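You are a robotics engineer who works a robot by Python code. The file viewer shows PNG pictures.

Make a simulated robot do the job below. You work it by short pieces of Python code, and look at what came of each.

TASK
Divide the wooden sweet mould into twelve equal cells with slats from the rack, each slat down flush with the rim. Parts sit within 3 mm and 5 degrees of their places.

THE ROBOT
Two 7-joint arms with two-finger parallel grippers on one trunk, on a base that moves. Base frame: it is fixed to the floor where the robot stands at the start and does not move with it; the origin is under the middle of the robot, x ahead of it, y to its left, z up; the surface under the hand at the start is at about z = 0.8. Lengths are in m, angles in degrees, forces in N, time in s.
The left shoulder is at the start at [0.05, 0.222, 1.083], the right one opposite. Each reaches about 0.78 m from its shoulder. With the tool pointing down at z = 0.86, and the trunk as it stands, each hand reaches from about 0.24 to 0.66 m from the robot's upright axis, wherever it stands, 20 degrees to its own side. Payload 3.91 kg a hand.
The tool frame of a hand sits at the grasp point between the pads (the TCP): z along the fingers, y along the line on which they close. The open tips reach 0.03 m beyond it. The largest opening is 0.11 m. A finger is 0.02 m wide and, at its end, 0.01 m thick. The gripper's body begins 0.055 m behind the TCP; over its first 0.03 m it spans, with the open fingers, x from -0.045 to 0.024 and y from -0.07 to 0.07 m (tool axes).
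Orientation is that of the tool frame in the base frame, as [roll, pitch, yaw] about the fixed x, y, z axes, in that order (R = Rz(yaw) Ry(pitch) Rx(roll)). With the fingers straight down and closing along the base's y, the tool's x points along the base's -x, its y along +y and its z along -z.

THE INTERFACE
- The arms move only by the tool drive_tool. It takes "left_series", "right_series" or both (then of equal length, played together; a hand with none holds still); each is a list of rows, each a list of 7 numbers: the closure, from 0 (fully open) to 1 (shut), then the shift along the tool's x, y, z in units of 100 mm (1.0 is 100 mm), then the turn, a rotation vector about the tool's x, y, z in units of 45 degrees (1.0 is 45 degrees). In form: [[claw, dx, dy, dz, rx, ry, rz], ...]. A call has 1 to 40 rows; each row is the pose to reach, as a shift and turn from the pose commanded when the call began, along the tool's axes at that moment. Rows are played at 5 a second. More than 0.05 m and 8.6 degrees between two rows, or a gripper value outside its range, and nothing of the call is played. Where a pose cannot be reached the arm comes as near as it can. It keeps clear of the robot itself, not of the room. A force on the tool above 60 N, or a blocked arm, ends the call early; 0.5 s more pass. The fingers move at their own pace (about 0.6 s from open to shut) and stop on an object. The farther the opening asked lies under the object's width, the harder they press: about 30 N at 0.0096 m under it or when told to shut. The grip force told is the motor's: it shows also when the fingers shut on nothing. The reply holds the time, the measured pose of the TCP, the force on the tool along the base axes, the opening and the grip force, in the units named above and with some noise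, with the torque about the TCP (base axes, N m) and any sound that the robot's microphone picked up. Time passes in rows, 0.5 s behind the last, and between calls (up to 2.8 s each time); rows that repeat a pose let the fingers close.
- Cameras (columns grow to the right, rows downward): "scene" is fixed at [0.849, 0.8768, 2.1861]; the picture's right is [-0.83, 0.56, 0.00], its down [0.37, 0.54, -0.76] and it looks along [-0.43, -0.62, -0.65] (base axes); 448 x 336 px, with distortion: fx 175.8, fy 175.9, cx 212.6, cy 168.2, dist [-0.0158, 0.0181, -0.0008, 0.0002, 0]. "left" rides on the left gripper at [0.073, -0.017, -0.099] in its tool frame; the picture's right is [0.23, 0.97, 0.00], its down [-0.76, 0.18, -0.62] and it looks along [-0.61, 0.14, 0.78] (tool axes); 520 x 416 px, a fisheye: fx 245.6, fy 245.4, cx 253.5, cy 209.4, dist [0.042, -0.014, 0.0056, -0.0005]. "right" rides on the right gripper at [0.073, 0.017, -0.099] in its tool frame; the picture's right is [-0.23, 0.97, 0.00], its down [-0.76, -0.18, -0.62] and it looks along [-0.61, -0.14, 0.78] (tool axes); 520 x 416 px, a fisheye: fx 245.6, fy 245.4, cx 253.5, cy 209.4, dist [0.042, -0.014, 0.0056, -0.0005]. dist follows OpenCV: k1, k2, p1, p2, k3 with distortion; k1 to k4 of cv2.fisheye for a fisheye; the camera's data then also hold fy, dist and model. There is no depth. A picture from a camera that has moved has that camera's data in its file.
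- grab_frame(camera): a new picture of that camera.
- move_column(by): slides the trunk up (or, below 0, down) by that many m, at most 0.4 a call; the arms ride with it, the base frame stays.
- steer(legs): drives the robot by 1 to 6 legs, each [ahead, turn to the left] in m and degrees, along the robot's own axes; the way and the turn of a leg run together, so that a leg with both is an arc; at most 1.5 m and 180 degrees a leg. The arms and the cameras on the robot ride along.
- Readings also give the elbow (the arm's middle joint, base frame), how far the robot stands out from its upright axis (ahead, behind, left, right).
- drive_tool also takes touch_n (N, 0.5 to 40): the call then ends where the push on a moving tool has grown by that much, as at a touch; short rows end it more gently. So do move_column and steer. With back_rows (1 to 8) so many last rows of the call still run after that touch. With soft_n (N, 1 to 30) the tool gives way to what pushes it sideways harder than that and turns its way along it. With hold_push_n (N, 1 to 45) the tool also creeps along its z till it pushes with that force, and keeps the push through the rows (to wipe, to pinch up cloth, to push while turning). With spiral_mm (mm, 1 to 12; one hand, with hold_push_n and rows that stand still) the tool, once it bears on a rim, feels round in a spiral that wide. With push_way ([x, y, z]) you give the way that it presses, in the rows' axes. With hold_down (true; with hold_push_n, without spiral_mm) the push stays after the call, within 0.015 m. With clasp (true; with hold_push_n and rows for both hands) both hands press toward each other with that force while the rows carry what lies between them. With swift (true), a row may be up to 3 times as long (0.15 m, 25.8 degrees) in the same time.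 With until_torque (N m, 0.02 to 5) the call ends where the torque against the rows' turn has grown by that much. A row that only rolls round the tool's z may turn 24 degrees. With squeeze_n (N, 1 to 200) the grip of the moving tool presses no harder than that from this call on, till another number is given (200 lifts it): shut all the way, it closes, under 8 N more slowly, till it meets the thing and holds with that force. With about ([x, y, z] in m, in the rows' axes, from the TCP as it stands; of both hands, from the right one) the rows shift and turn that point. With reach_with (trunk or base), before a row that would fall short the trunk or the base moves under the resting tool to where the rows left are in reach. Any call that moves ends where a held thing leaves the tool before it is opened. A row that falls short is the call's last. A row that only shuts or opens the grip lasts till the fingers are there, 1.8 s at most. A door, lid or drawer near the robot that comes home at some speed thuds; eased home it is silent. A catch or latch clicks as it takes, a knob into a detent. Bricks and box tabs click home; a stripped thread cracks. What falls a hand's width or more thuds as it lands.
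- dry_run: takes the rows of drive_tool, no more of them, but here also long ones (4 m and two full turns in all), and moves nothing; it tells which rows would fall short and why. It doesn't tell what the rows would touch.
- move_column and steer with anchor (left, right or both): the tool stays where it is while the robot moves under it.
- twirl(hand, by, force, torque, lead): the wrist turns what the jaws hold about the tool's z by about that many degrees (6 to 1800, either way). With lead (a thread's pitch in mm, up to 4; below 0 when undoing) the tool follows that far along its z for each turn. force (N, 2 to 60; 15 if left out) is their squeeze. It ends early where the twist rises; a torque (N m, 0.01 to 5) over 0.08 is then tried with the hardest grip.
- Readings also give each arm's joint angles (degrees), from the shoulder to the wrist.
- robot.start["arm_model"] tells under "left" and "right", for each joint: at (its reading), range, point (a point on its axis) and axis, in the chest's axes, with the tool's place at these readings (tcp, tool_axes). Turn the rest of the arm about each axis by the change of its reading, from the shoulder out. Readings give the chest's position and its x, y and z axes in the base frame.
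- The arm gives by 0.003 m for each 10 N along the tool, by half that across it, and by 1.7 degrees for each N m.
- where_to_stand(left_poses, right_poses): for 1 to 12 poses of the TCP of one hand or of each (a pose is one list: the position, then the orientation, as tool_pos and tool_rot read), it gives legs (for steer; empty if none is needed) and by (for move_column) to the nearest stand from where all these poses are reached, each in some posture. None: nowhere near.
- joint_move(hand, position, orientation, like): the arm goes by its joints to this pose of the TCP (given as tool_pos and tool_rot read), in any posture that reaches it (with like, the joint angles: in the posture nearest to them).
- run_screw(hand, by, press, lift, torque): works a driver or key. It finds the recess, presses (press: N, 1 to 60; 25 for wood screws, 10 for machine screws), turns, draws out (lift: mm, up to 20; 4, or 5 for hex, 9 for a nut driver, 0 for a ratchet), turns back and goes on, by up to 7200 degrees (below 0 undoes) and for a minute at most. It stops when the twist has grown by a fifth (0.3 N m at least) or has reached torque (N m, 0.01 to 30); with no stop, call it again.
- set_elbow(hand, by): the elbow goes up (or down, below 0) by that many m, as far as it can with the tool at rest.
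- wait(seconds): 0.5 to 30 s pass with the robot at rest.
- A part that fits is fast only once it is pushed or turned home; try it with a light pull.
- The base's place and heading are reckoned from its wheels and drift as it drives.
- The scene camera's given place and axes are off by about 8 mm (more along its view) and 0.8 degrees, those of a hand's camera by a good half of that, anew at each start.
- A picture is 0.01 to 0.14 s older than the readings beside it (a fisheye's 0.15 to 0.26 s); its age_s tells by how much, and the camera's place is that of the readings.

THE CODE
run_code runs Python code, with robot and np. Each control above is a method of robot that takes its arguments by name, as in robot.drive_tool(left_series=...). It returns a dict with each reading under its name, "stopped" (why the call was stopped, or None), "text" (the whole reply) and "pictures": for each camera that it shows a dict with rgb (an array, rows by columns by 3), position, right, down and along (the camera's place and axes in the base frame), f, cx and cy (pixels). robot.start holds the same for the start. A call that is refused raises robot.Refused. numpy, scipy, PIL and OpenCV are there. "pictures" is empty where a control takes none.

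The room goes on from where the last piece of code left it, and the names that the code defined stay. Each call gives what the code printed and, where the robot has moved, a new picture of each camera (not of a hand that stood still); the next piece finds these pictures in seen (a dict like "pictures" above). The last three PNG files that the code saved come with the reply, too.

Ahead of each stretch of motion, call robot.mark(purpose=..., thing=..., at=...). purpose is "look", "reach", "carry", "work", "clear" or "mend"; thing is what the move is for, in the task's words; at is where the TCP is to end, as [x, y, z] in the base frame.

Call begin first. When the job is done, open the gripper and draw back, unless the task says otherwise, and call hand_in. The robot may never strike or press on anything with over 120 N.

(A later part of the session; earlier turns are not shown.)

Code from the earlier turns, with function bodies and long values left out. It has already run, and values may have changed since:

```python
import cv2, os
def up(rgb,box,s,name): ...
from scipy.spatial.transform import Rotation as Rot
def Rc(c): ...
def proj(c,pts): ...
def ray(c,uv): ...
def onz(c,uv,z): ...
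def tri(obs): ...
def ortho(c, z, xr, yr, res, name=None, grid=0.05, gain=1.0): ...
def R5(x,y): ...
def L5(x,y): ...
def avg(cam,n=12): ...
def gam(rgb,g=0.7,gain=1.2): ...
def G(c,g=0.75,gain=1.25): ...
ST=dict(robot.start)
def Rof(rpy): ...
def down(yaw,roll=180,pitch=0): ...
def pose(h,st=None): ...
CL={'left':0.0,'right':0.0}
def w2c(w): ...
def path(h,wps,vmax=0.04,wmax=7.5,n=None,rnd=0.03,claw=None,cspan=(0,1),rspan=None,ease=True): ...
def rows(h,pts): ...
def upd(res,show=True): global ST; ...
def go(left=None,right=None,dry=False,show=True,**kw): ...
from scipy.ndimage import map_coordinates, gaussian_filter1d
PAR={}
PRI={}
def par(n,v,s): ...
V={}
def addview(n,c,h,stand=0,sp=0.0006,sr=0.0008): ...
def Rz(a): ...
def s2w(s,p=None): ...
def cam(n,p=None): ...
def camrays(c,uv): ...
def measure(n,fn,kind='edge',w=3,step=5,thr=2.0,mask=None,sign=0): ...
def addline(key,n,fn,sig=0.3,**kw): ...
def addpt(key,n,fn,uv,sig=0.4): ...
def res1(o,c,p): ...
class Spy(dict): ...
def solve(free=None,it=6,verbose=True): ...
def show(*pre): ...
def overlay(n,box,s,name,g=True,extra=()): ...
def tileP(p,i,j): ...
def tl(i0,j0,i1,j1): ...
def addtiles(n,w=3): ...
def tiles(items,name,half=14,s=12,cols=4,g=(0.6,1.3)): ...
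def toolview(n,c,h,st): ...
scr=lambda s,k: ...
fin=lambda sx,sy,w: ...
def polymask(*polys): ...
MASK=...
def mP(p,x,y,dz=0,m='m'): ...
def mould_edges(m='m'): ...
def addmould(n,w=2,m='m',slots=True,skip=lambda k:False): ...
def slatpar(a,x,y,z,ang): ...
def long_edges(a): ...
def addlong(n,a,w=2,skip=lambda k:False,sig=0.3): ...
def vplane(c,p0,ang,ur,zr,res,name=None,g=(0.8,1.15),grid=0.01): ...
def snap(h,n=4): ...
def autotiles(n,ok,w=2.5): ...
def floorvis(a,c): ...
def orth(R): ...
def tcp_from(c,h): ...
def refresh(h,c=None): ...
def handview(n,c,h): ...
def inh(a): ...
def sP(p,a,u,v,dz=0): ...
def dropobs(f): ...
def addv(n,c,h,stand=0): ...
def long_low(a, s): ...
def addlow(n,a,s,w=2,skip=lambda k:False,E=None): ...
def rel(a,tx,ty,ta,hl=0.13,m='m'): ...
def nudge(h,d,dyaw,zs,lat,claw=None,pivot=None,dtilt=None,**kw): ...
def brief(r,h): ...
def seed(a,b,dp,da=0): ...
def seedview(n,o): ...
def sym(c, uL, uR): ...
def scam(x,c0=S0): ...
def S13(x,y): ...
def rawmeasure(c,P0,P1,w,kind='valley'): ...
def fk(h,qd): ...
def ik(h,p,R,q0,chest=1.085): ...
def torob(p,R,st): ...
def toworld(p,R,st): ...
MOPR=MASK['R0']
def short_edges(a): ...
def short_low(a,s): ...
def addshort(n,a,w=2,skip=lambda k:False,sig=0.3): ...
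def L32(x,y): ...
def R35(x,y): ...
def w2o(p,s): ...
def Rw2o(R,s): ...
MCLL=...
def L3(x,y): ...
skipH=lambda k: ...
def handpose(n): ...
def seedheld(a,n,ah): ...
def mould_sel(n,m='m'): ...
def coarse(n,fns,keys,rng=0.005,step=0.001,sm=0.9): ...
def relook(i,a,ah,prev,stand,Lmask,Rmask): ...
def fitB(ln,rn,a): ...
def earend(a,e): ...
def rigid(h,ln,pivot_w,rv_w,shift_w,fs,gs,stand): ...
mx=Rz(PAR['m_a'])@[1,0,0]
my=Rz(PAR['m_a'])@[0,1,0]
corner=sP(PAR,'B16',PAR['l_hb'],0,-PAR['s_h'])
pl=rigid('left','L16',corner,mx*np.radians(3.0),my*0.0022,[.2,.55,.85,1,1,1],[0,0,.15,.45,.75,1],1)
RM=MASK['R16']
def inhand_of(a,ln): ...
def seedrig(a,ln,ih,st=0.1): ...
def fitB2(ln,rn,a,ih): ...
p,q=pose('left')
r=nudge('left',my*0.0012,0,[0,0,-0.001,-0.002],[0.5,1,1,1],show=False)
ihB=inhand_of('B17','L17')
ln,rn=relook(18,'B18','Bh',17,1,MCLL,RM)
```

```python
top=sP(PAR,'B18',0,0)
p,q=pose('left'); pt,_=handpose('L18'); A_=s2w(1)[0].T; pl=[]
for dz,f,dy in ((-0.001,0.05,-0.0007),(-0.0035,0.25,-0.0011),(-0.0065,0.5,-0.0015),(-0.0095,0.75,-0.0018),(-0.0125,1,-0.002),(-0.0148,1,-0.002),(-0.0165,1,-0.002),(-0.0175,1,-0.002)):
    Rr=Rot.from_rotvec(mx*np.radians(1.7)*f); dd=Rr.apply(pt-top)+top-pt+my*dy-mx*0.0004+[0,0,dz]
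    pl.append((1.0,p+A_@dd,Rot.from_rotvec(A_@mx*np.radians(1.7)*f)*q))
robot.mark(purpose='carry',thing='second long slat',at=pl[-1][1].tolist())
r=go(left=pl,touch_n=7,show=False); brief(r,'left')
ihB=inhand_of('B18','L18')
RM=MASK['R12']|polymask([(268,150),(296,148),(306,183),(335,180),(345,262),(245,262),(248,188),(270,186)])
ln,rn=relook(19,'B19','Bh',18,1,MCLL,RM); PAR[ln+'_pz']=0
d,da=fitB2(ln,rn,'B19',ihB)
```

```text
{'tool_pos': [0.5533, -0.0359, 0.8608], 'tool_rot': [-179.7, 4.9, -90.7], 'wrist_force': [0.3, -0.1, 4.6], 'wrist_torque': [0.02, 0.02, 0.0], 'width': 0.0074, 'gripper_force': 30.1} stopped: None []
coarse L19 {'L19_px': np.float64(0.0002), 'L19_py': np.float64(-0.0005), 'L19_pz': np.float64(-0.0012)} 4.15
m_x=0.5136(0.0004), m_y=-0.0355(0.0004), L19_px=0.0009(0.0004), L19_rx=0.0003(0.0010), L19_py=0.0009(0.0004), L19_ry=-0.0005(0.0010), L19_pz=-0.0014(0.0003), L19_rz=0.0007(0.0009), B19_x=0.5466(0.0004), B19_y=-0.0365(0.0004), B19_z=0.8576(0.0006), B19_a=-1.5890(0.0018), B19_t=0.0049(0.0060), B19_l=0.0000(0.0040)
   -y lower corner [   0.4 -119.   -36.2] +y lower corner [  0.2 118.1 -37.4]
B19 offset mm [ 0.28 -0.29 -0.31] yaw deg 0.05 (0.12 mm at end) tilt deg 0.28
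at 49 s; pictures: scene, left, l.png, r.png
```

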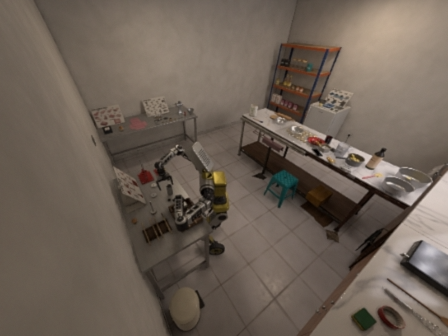

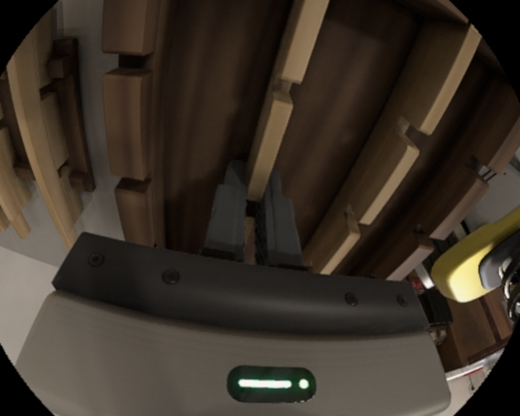

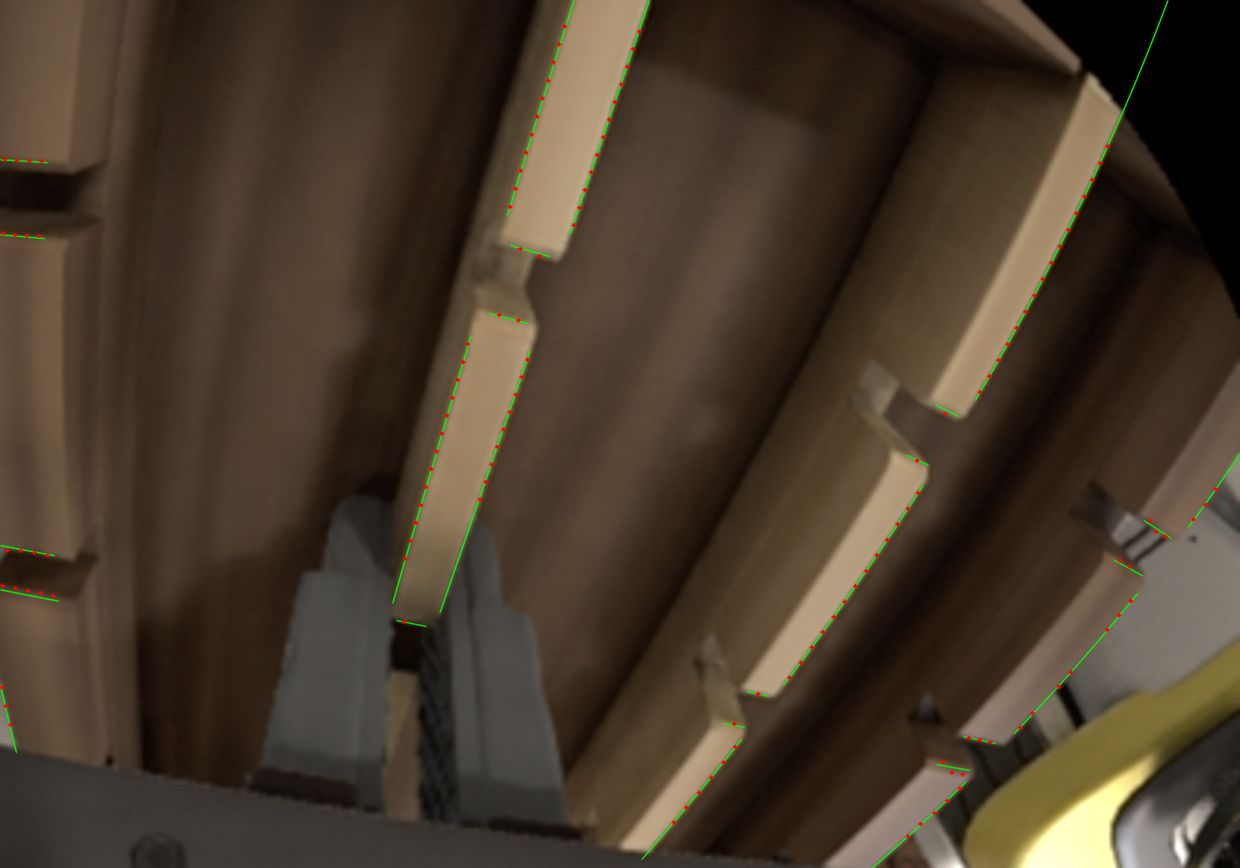

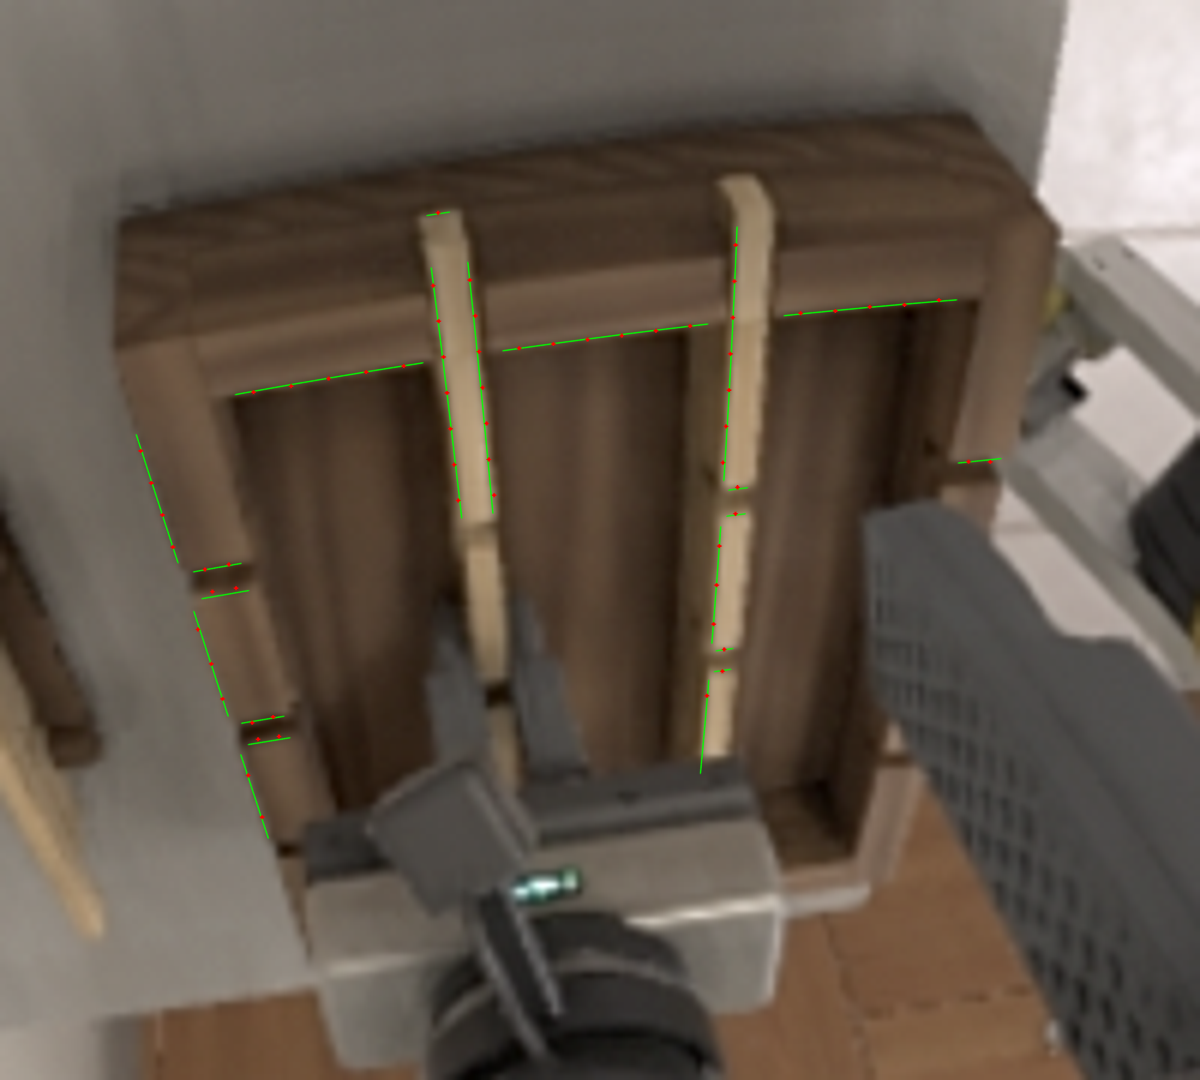

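```python
c=cam('tR1')
for uv in ((285,156.2),(304,156),(311,178),(320.5,178),(345,245)):
    d_=ray(c,uv); print(uv,np.round(c['position']+d_*(0.0098-c['position'][0])/d_[0],4))
def truepose(ln,stand,dz=0):
    p,q=handpose(ln); ST['left_tool_pos']=w2o(p,stand)+[0,0,dz]; ST['left_tool_rot']=Rw2o(q,stand).as_euler('xyz',degrees=True); return pose('left')
def fetch(a,stand,opening,dry_only=False):
    p,q=pose('left'); cw=w2c(opening)
    Rg=Rw2o(down(np.degrees(PAR[a+'_a'])+180),stand); tg=w2o(sP(PAR,a,0,0)+[0,0,0.0035],stand)
    old=CL['left']; CL['left']=cw
    pl=[(cw,p,q)]+path('left',[(p+[0,0,0.055],None),(tg+[-0.03,0,0.075],Rg),(tg+[0,0,0.05],None),(tg,None)],vmax=0.034,rnd=0.018)
    CL['left']=old
    pl+=[(1.0,pl[-1][1],pl[-1][2])]
    return pl,tg
truepose('L19',1,-0.0014)
pl,tg=fetch('S6',1,0.028)
print(np.round([x[1] for x in pl],3))
d=go(left=pl,dry=True)
```

```text
(285, 156.2) [0.0098 0.0207 0.0298]
(304, 156) [0.0098 0.0311 0.0257]
(311, 178) [0.0098 0.0305 0.0023]
(320.5, 178) [0.0098 0.0349 0.0008]
(345, 245) [ 0.0098  0.0344 -0.0422]
[[ 0.555 -0.037  0.859]
 [ 0.555 -0.037  0.867]
 [ 0.555 -0.037  0.89 ]
 [ 0.565 -0.037  0.912]
 [ 0.595 -0.037  0.915]
 [ 0.627 -0.038  0.916]
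 [ 0.658 -0.039  0.917]
 [ 0.69  -0.039  0.918]
 [ 0.722 -0.04   0.919]
 [ 0.754 -0.04   0.92 ]
 [ 0.785 -0.041  0.921]
 [ 0.817 -0.041  0.921]
 [ 0.848 -0.042  0.921]
 [ 0.874 -0.042  0.906]
 [ 0.885 -0.042  0.879]
 [ 0.885 -0.042  0.855]
 [ 0.885 -0.042  0.848]
 [ 0.885 -0.042  0.848]]
every row is in reach
at 49 s; pictures: scene
```

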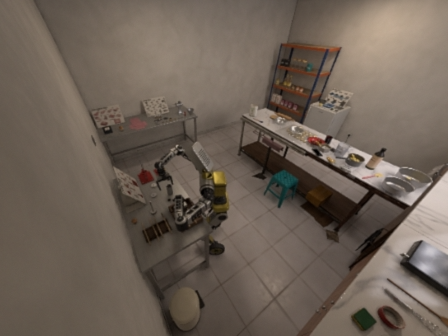

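```python
robot.mark(purpose='reach',thing='first short slat',at=tg.tolist())
r=go(left=pl,show=False); brief(r,'left')
RMopen=MASK['R12']
ln,rn=relook(20,None,None,19,1,MCLL,RMopen)
for k in ('px','py','pz','rx','ry','rz'): PAR[ln+'_'+k]=0
ex=sum([[f(PAR) for f in short_edges(a).values()] for a in ('S6','S4','S3','S1')],[])+[f(PAR) for f in short_low('S4',-1).values()]
overlay(ln,(100,0,520,290),3,'l.png',extra=ex);overlay(rn,(40,60,400,250),3.5,'r.png',extra=ex)
```

```text
{'tool_pos': [0.8834, -0.0397, 0.846], 'tool_rot': [-179.8, 0.1, -90.9], 'wrist_force': [4.5, 0.3, 1.1], 'wrist_torque': [-0.01, -0.09, 0.02], 'width': 0.0076, 'gripper_force': 29.7} stopped: None []
at 54 s; pictures: scene, left, l.png, r.png
```

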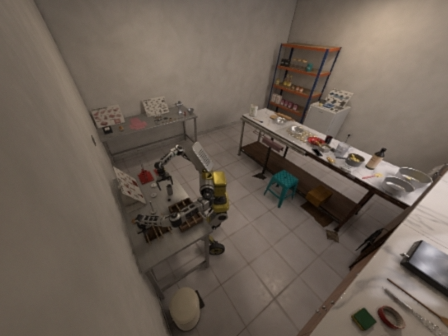

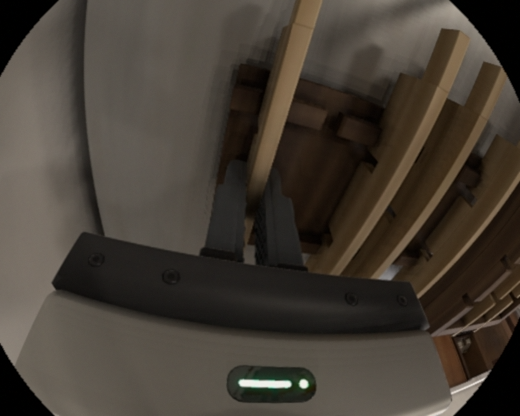

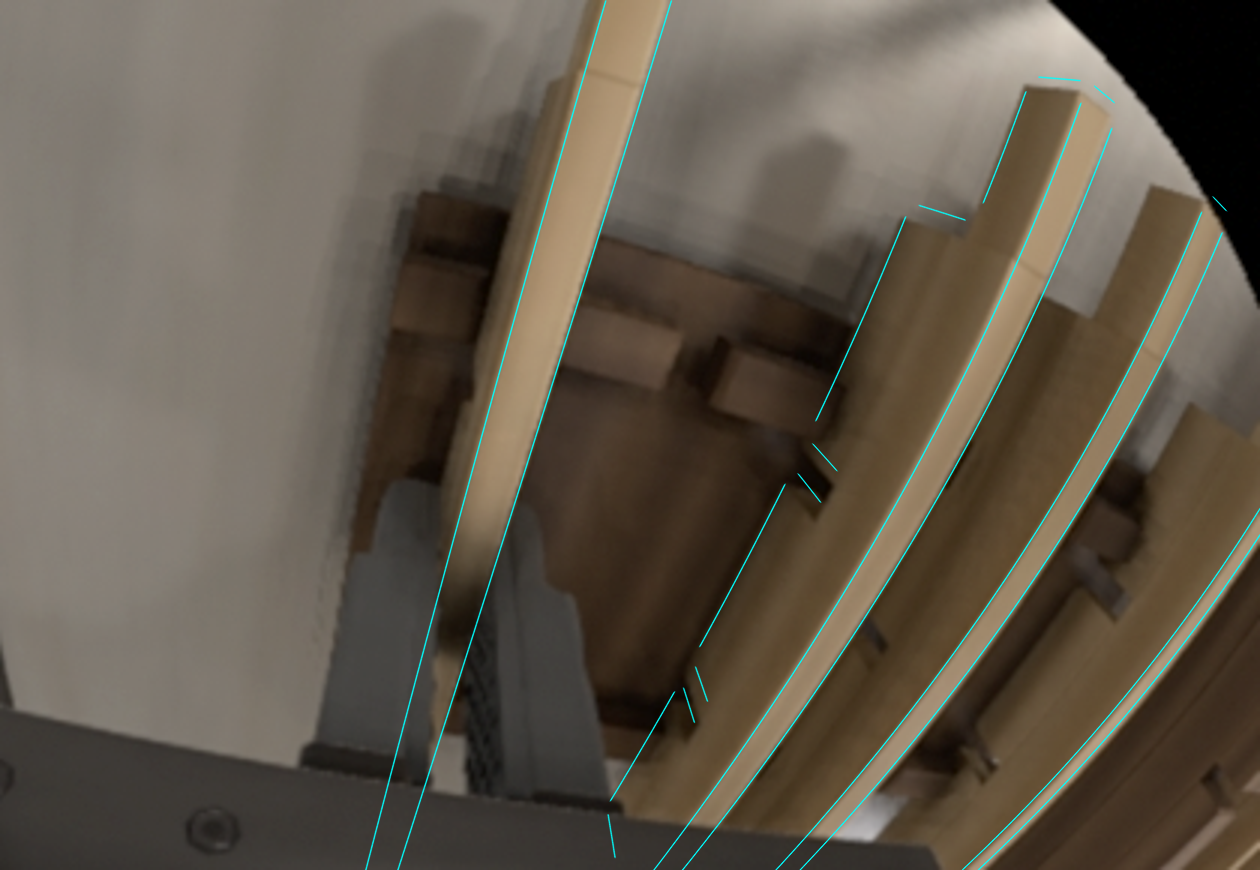

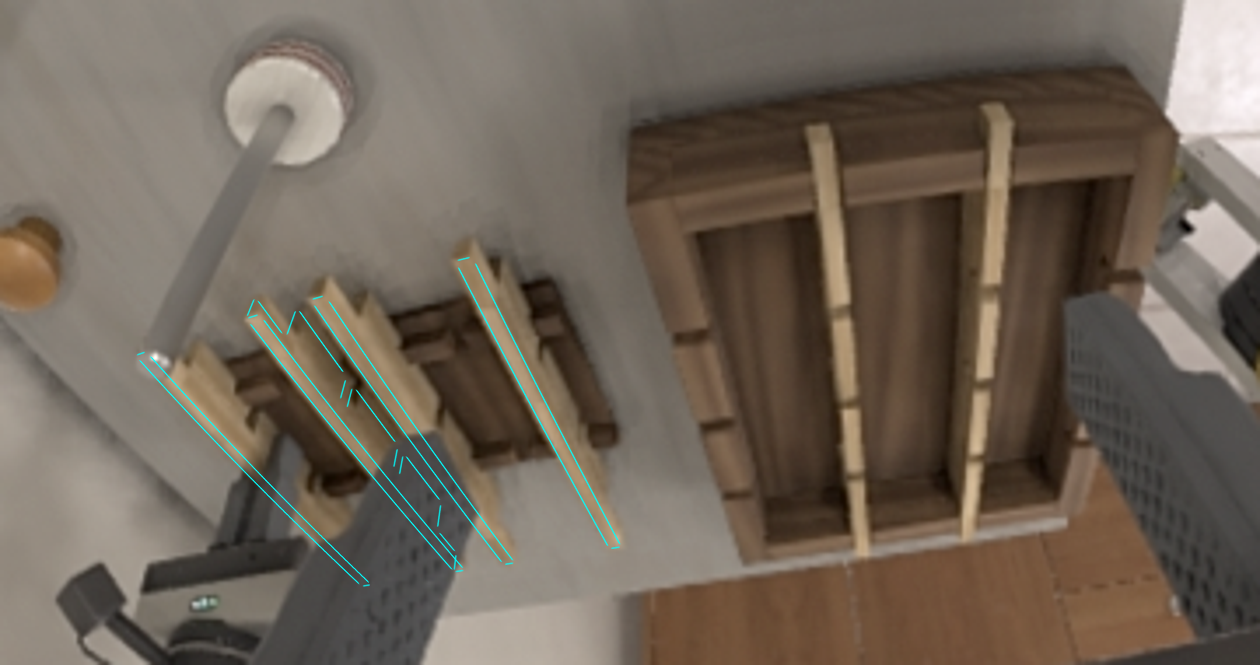

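```python
par('c_j',0.0895,0.001)
def junc(a,e): return lambda p:(sP(p,a,e*p['c_j'],-.003),sP(p,a,e*p['c_j'],.003))
def L3b(x,y): return (100+(x+.5)/3-.5,(y+.5)/3-.5)
def fithand(hn,Lc,a,z0=-0.003):
    handview(hn,Lc,'left');MASK[hn]=MCLL
    slatpar(a,0,0,z0,0); PRI[a+'_z']=(z0,0.002)
    for w in (3,1.5):
        addshort(hn,a,w,skip=lambda k:k[0]=='end' or k[2]<3); solve(free=lambda k:k.startswith(a+'_'),verbose=False,it=3)
    # find the seam between ear and body on the top face
    us=np.arange(0.075,0.1,0.0002); c=cam(hn); g=c['rgb'].astype(float).mean(2); x0=PAR[a+'_x']
    prof=np.array([map_coordinates(g,proj(c,[sP(PAR,a,u,v) for v in np.linspace(-.0025,.0025,7)]).T[::-1],order=1,mode='nearest').mean() for u in us])
    s=gaussian_filter1d(prof,2,order=2,mode='nearest'); j=np.argmax(s); PAR[a+'_x']=x0+us[j]-PAR['c_j']; print('seam at',round(us[j],4),'strength',round(s[j],2),'next',round(np.max(np.where(abs(us-us[j])>0.0015,s,0)),2))
    addline((a,'j'),hn,junc(a,1),kind='valley',w=1.5,step=6,thr=0.3,sig=0.4); solve(free=lambda k:k.startswith(a+'_'),verbose=False,it=3); show(a+'_')
fithand('h6',V['L20']['c'],'C6h',-0.002)
overlay('h6',(200,0,360,280),4,'s.png')
# rack in this view
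coarse('L20',sum([list(short_edges(a).values()) for a in ('S4','S3')],[])+list(short_low('S4',-1).values()),['L20_px','L20_py','L20_pz'],0.004,0.0007)
for w in (2,1.3):
    for a in ('S4','S3','S1'): addshort('L20',a,w,skip=lambda k:k[0]=='side' and k[1]==-1)
    addlow('L20','S4',-1,w,E=short_low,skip=lambda k:k[0]=='nv' or k==('bot',-1,2))
    addline(('S4','j'),'L20',junc('S4',-1),kind='valley',w=2,step=6,thr=0.3,sig=0.4)
    solve(verbose=False,it=3)
show('c_','S4','S1','L20','C6h'); overlay('L20',(100,0,520,290),3,'l.png')
print(handpose('L20')[0],sP(PAR,'S6',0,0))
```

```text
seam at 0.0868 strength 0.87 next 0.04
C6h_x=-0.0026(0.0001), C6h_y=-0.0003(0.0001), C6h_z=-0.0028(0.0006), C6h_a=0.0023(0.0010)
coarse L20 {'L20_px': np.float64(-0.0019), 'L20_py': np.float64(-0.0026), 'L20_pz': np.float64(-0.0019)} 4.13
c_hl=0.1194(0.0003), c_hb=0.0895(0.0002), c_p=0.0639(0.0005), c_nw=0.0037(0.0002), c_nd=0.0190(0.0020), S1_x=0.6976(0.0006), S1_y=-0.0396(0.0005), S1_z=0.8438(0.0004), S1_a=1.5448(0.0019), S4_x=0.8050(0.0007), S4_y=-0.0415(0.0009), S4_z=0.8437(0.0004), S4_a=1.5478(0.0018), L20_px=-0.0017(0.0006), L20_rx=0.0029(0.0019), L20_py=-0.0018(0.0008), L20_ry=-0.0027(0.0021), L20_pz=-0.0013(0.0005), L20_rz=0.0006(0.0018), c_j=0.0893(0.0003), C6h_x=-0.0024(0.0004), C6h_y=-0.0003(0.0002), C6h_z=-0.0026(0.0008), C6h_a=0.0024(0.0015)
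[ 0.87606252 -0.04525079  0.84614092] [ 0.87696653 -0.04377913  0.84406503]
at 54 s; pictures: s.png, l.png
```

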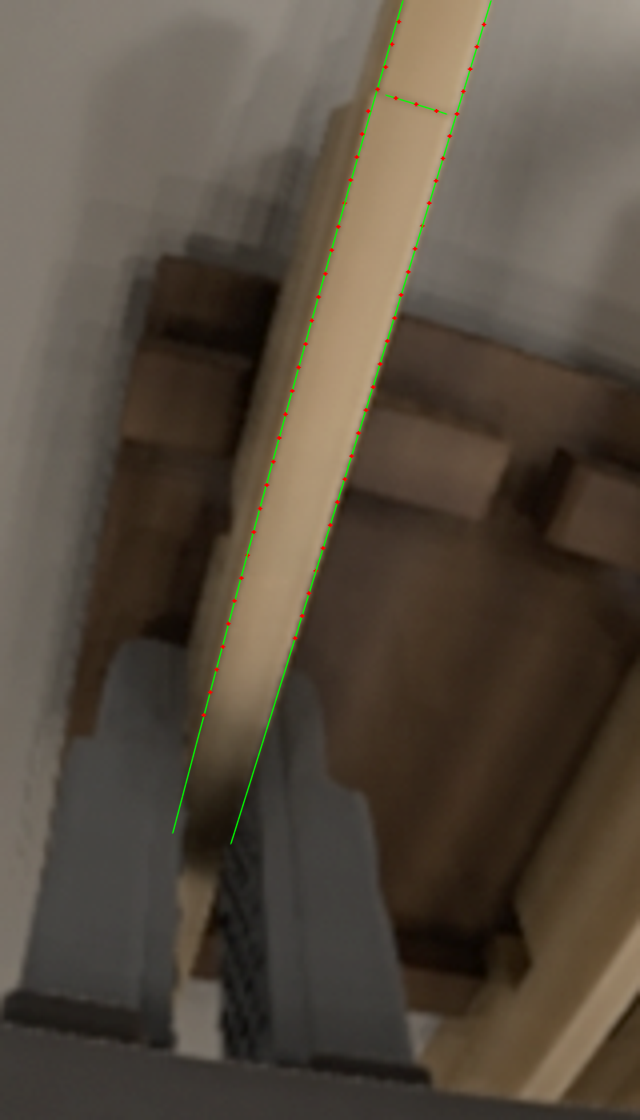

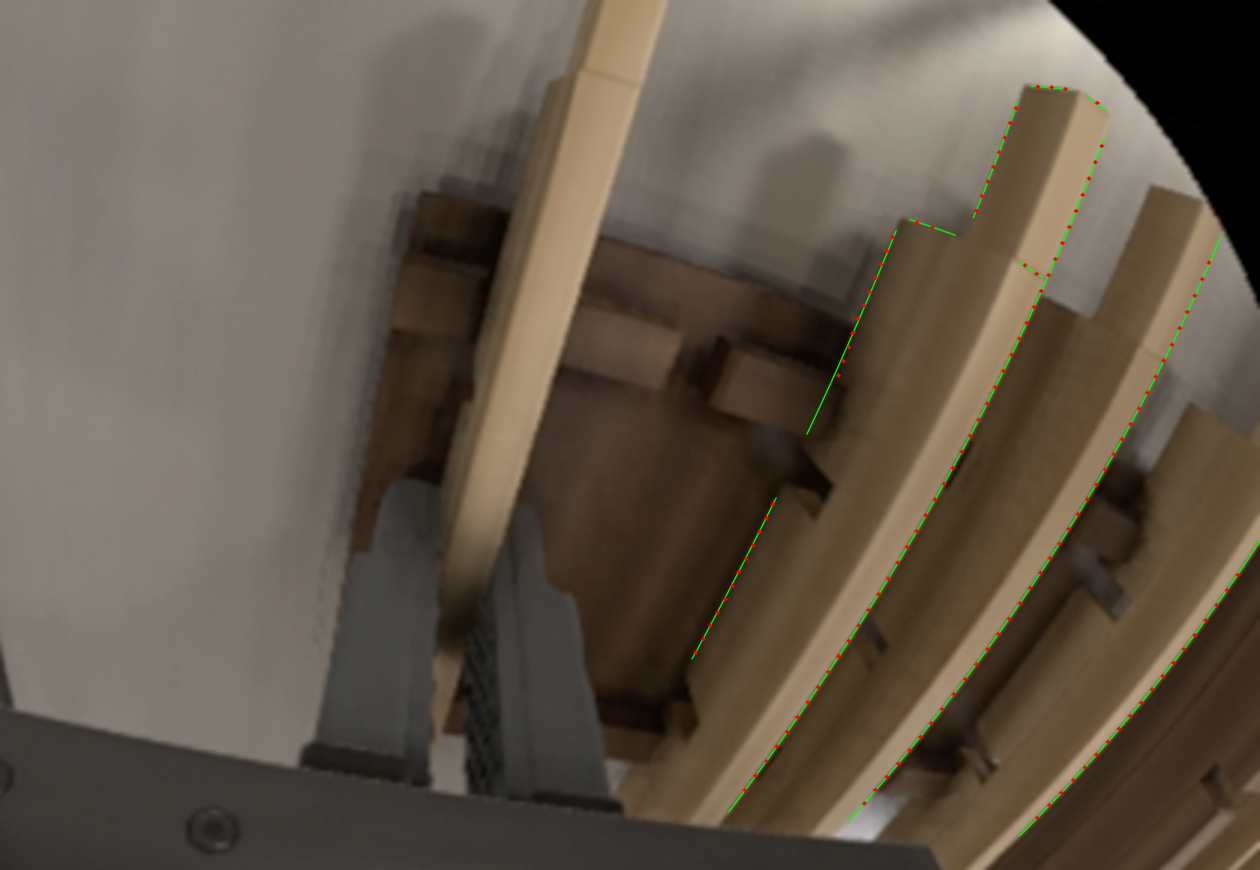

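```python
TILT=np.radians(1.5)
def carry_short(ah,k,stand,side=0.0):
    p,q=pose('left')
    my_=Rz(PAR['m_a'])@[0,1,0]
    Rp=Rot.from_rotvec(my_*TILT)*down(np.degrees(PAR['m_a']-PAR[ah+'_a'])+180)
    hov=w2o(mP(PAR,-0.0003,k*PAR['m_py'],0.045)-Rp.apply(inh(ah)),stand); Rpo=Rw2o(Rp,stand)
    pre=[(1.0,p+[side,0,dz],q) for dz in (0.002,0.009)]
    ST['left_tool_pos']=pre[-1][1]
    pl=pre+path('left',[(p+[side,0,0.072],None),(hov+[0.012,0,0.022],Rpo),(hov,None)],vmax=0.03,wmax=7.5,rnd=0.018)
    ST['left_tool_pos']=p
    return pl,hov
truepose('L20',1); ST['left_tool_pos']=ST['left_tool_pos']+[-0.0009,0,-0.0003]
pl,hov=carry_short('C6h',-1,1,side=0.0015)
d=go(left=pl,dry=True); print(len(pl))
if 'every row' in d['text']:
    robot.mark(purpose='carry',thing='first short slat',at=hov.tolist())
    r=go(left=pl,show=False); brief(r,'left'); print(r['left_joint angles'])
    ln,rn=relook(21,None,None,19,1,MCLL,MASK['R12'])
    for k in ('px','py','pz','rx','ry','rz'): PAR[ln+'_'+k]=0
    PLACED=[list(long_edges(a).values()) for a in ('A10','B19')]
    coarse(ln,mould_sel(ln)+sum(PLACED,[]),[ln+'_px',ln+'_py',ln+'_pz'],0.005,0.0007)
    seedheld('C21',ln,'C6h')
    ex=[f(PAR) for f in list(short_edges('C21').values())+list(short_low('C21',1).values())+sum(PLACED,[])+list(mould_edges().values())]
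    overlay(ln,(0,0,520,290),2.4,'l.png',extra=ex);overlay(rn,(200,60,400,240),6,'r.png',extra=ex[:29]);overlay(rn,(200,60,400,240),6,'s.png')
```

```text
every row is in reach
19
{'tool_pos': [0.5167, -0.0947, 0.9089], 'tool_rot': [179.9, -1.8, 179.1], 'wrist_force': [0.3, 0.4, 0.0], 'wrist_torque': [0.01, 0.0, 0.0], 'width': 0.0076, 'gripper_force': 29.2} stopped: None []
[101.2, 40.7, -97.8, 135.4, -82.8, 82.8, -58.1]
coarse L21 {'L21_px': np.float64(0.0034), 'L21_py': np.float64(-0.0008), 'L21_pz': np.float64(-0.0008)} 3.78
at 58 s; pictures: scene, left, l.png, r.png, s.png
```

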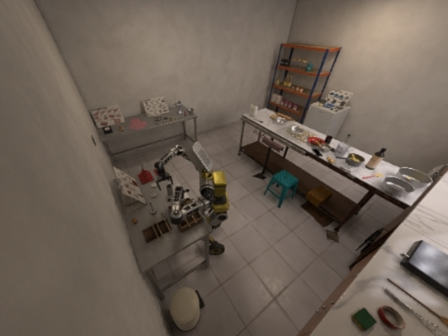

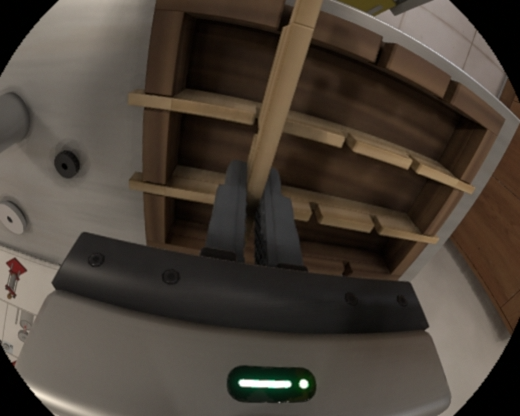

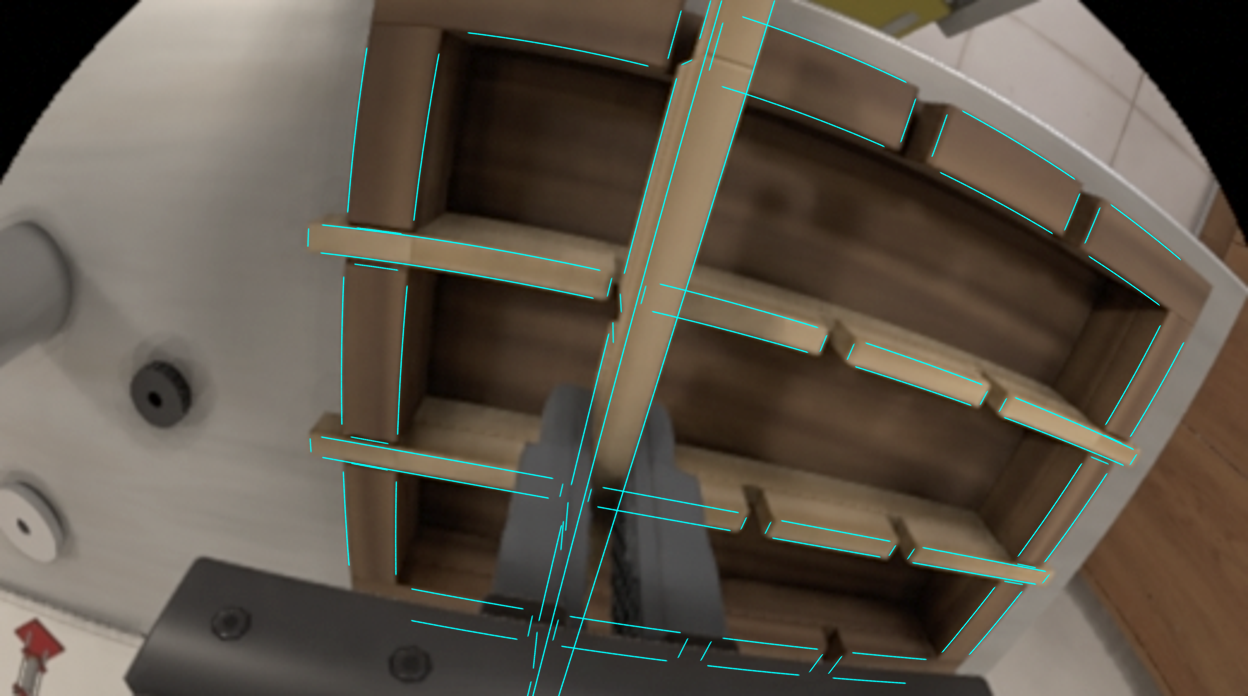

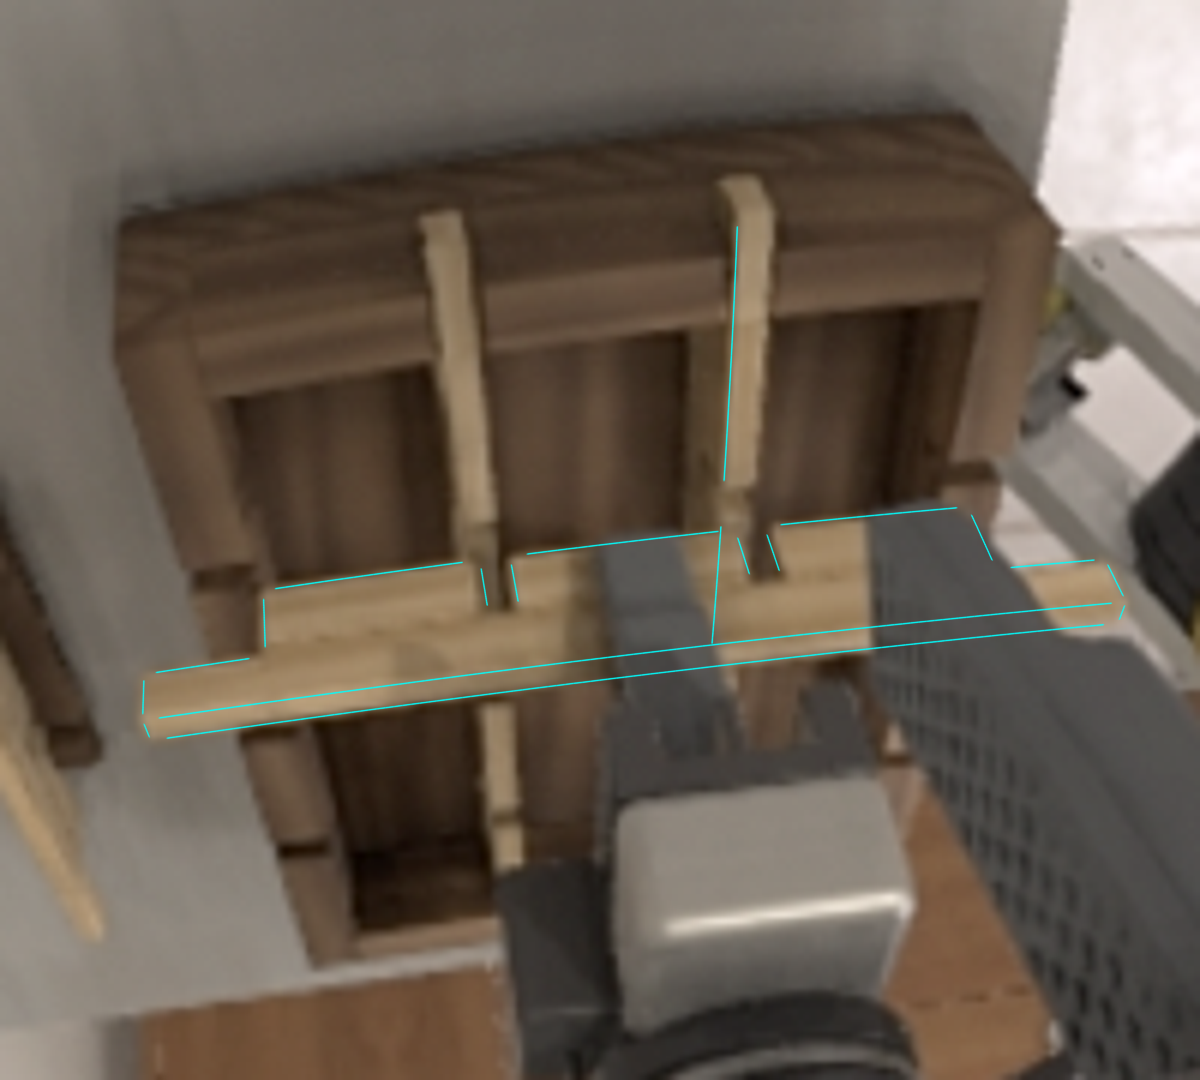

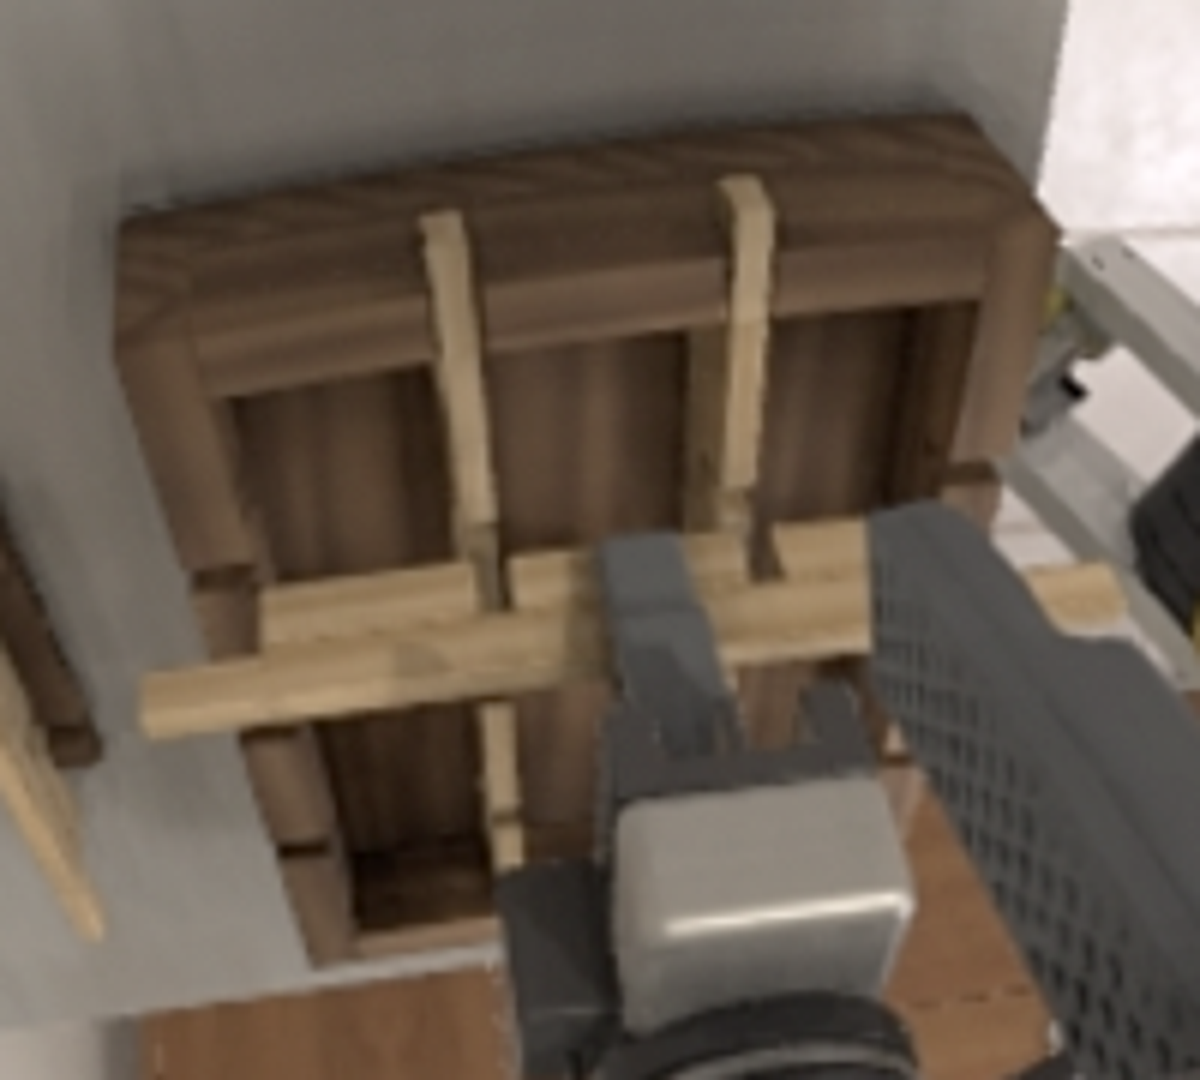

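```python
def hull(n,pts,grow=2):
    uv=proj(cam(n),np.array(pts)); m=np.zeros((416,520),np.uint8)
    cv2.fillConvexPoly(m,cv2.convexHull(np.clip(uv,-2000,2000).astype(np.int32)),1); return cv2.dilate(m,np.ones((2*grow+1,)*2)).astype(bool) if grow else m.astype(bool)
def boxpts(xr,yr,zr): return np.array([[x,y,z] for x in xr for y in yr for z in zr])
def slatmask(n,a,grow=2):
    m=np.zeros((416,520),bool); us=np.linspace(-0.1195,0.1195,9)
    for u0,u1 in zip(us[:-1],us[1:]):
        h=0.015 if abs(u0+u1)/2>0.09 else 0.037
        m|=hull(n,[sP(PAR,a,*b) for b in boxpts((u0,u1),(-.004,.004),(0,-h))],grow)
    return m
def holdermask(rn,ln):
    p,q=handpose(ln); m=np.zeros((416,520),bool)
    for b in (boxpts((-.011,.011),(-.02,.02),(.031,-.05)),boxpts((-.045,.025),(-.056,.056),(-.045,-.2)),boxpts((.05,.11),(-.045,.015),(-.085,-.15))): m|=hull(rn,p+q.apply(b),1)
    return m
SHORTS=[]
def fitC(ln,rn,a,k,ih=None,ah=None,rfix=None,lbox=(0,0,520,290),rbox=(200,60,400,240),do_coarse=True):
    PL=[list(long_edges(x).values()) for x in ('A10','B19')]
    def seed_():
        if ih is None: seedheld(a,ln,ah); PRI[a+'_t']=(PAR[a+'_t'],0.05)
        else: seedrig(a,ln,ih)
    seed_(); MASK[ln]=MCLL|slatmask(ln,a)
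    if do_coarse: coarse(ln,mould_sel(ln)+sum(PL,[]),[ln+'_px',ln+'_py',ln+'_pz'],0.004,0.0007)
    for w in (2.5,1.5,1.2):
        seed_(); MASK[ln]=MCLL|slatmask(ln,a)
        MASK[rn]=(MOPR if rfix is None else rfix)|holdermask(rn,ln)|slatmask(rn,a,1)
        for s_ in SHORTS: MASK[ln]=MASK[ln]|slatmask(ln,s_,1);MASK[rn]=MASK[rn]|slatmask(rn,s_,1)
        addmould(ln,w,skip=lambda k:k[0]=='sY'); addmould(rn,min(w,1.5),skip=lambda k:k[0]=='sY')
        for x in ('A10','B19'):
            addlong(ln,x,w,skip=lambda k:k[0]=='side' and k[1]==(1 if x=='A10' else -1))
            q=(cam(rn)['position']-sP(PAR,x,0,0))@(sP(PAR,x,0,1)-sP(PAR,x,0,0))
            addlong(rn,x,min(w,1.5),skip=lambda k:(k[0]=='side' and k[1]*q>0) or k[0]=='end')
        solve(free=lambda k:k.startswith((ln+'_',rn+'_')),verbose=False,it=3)
    seed_(); MASK[ln]=MCLL; MASK[rn]=(MOPR if rfix is None else rfix)|holdermask(rn,ln)
    for w in (2.5,1.5,1.2):
        addshort(ln,a,w,skip=lambda k:k[0]=='end' or k[2]<3)
        addline((a,'j'),ln,junc(a,1),kind='valley',w=w+.5,step=6,thr=0.3,sig=0.3)
        addshort(rn,a,min(w,2),skip=lambda k:k[0]=='side' and k[1]==1)
        addlow(rn,a,1,min(w,2),E=short_low,skip=lambda k:k[0]=='nv' or (k[0] in('ear','bend','bot') and PAR[a+'_z']-PAR['m_z']<0.02 and k[0]!='bot'))
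        solve(verbose=False,it=3)
    show(a+'_','m_x','m_y','m_a',ln+'_','c_'); overlay(ln,lbox,2.4,'l.png');overlay(rn,rbox,6,'r.png')
    R_=Rz(-PAR['m_a']);o=mP(PAR,0,k*PAR['m_py'])
    print('   near lower corner',np.round(1000*R_@(sP(PAR,a,PAR['c_hb'],0,-PAR['s_h'])-o),1),'far lower corner',np.round(1000*R_@(sP(PAR,a,-PAR['c_hb'],0,-PAR['s_h'])-o),1),'wall',round(PAR['m_ix']*1000,1))
    return rel(a,0,k*PAR['m_py'],0,0.1)
d,da=fitC('L21','R21','C21',-1,ah='C6h',rfix=MASK['R12'],do_coarse=False)
```

```text
m_x=0.5137(0.0004), m_y=-0.0355(0.0004), m_a=-0.0191(0.0011), c_hl=0.1195(0.0002), c_hb=0.0898(0.0002), c_p=0.0639(0.0005), c_nw=0.0037(0.0002), c_nd=0.0190(0.0020), c_j=0.0895(0.0002), L21_px=0.0029(0.0005), L21_rx=-0.0011(0.0012), L21_py=-0.0002(0.0005), L21_ry=-0.0029(0.0010), L21_pz=-0.0010(0.0003), L21_rz=-0.0005(0.0010), C21_x=0.5137(0.0004), C21_y=-0.0977(0.0004), C21_z=0.9102(0.0006), C21_a=3.1287(0.0020), C21_t=0.0808(0.0048), C21_l=-0.0033(0.0037)
   near lower corner [-91.5  -0.9  22.9] far lower corner [88.   0.2  8.4] wall 90.2
C21 offset mm [ 1.19 -0.18 52.13] yaw deg 0.35 (0.62 mm at end) tilt deg 4.63
at 58 s; pictures: l.png, r.png
```

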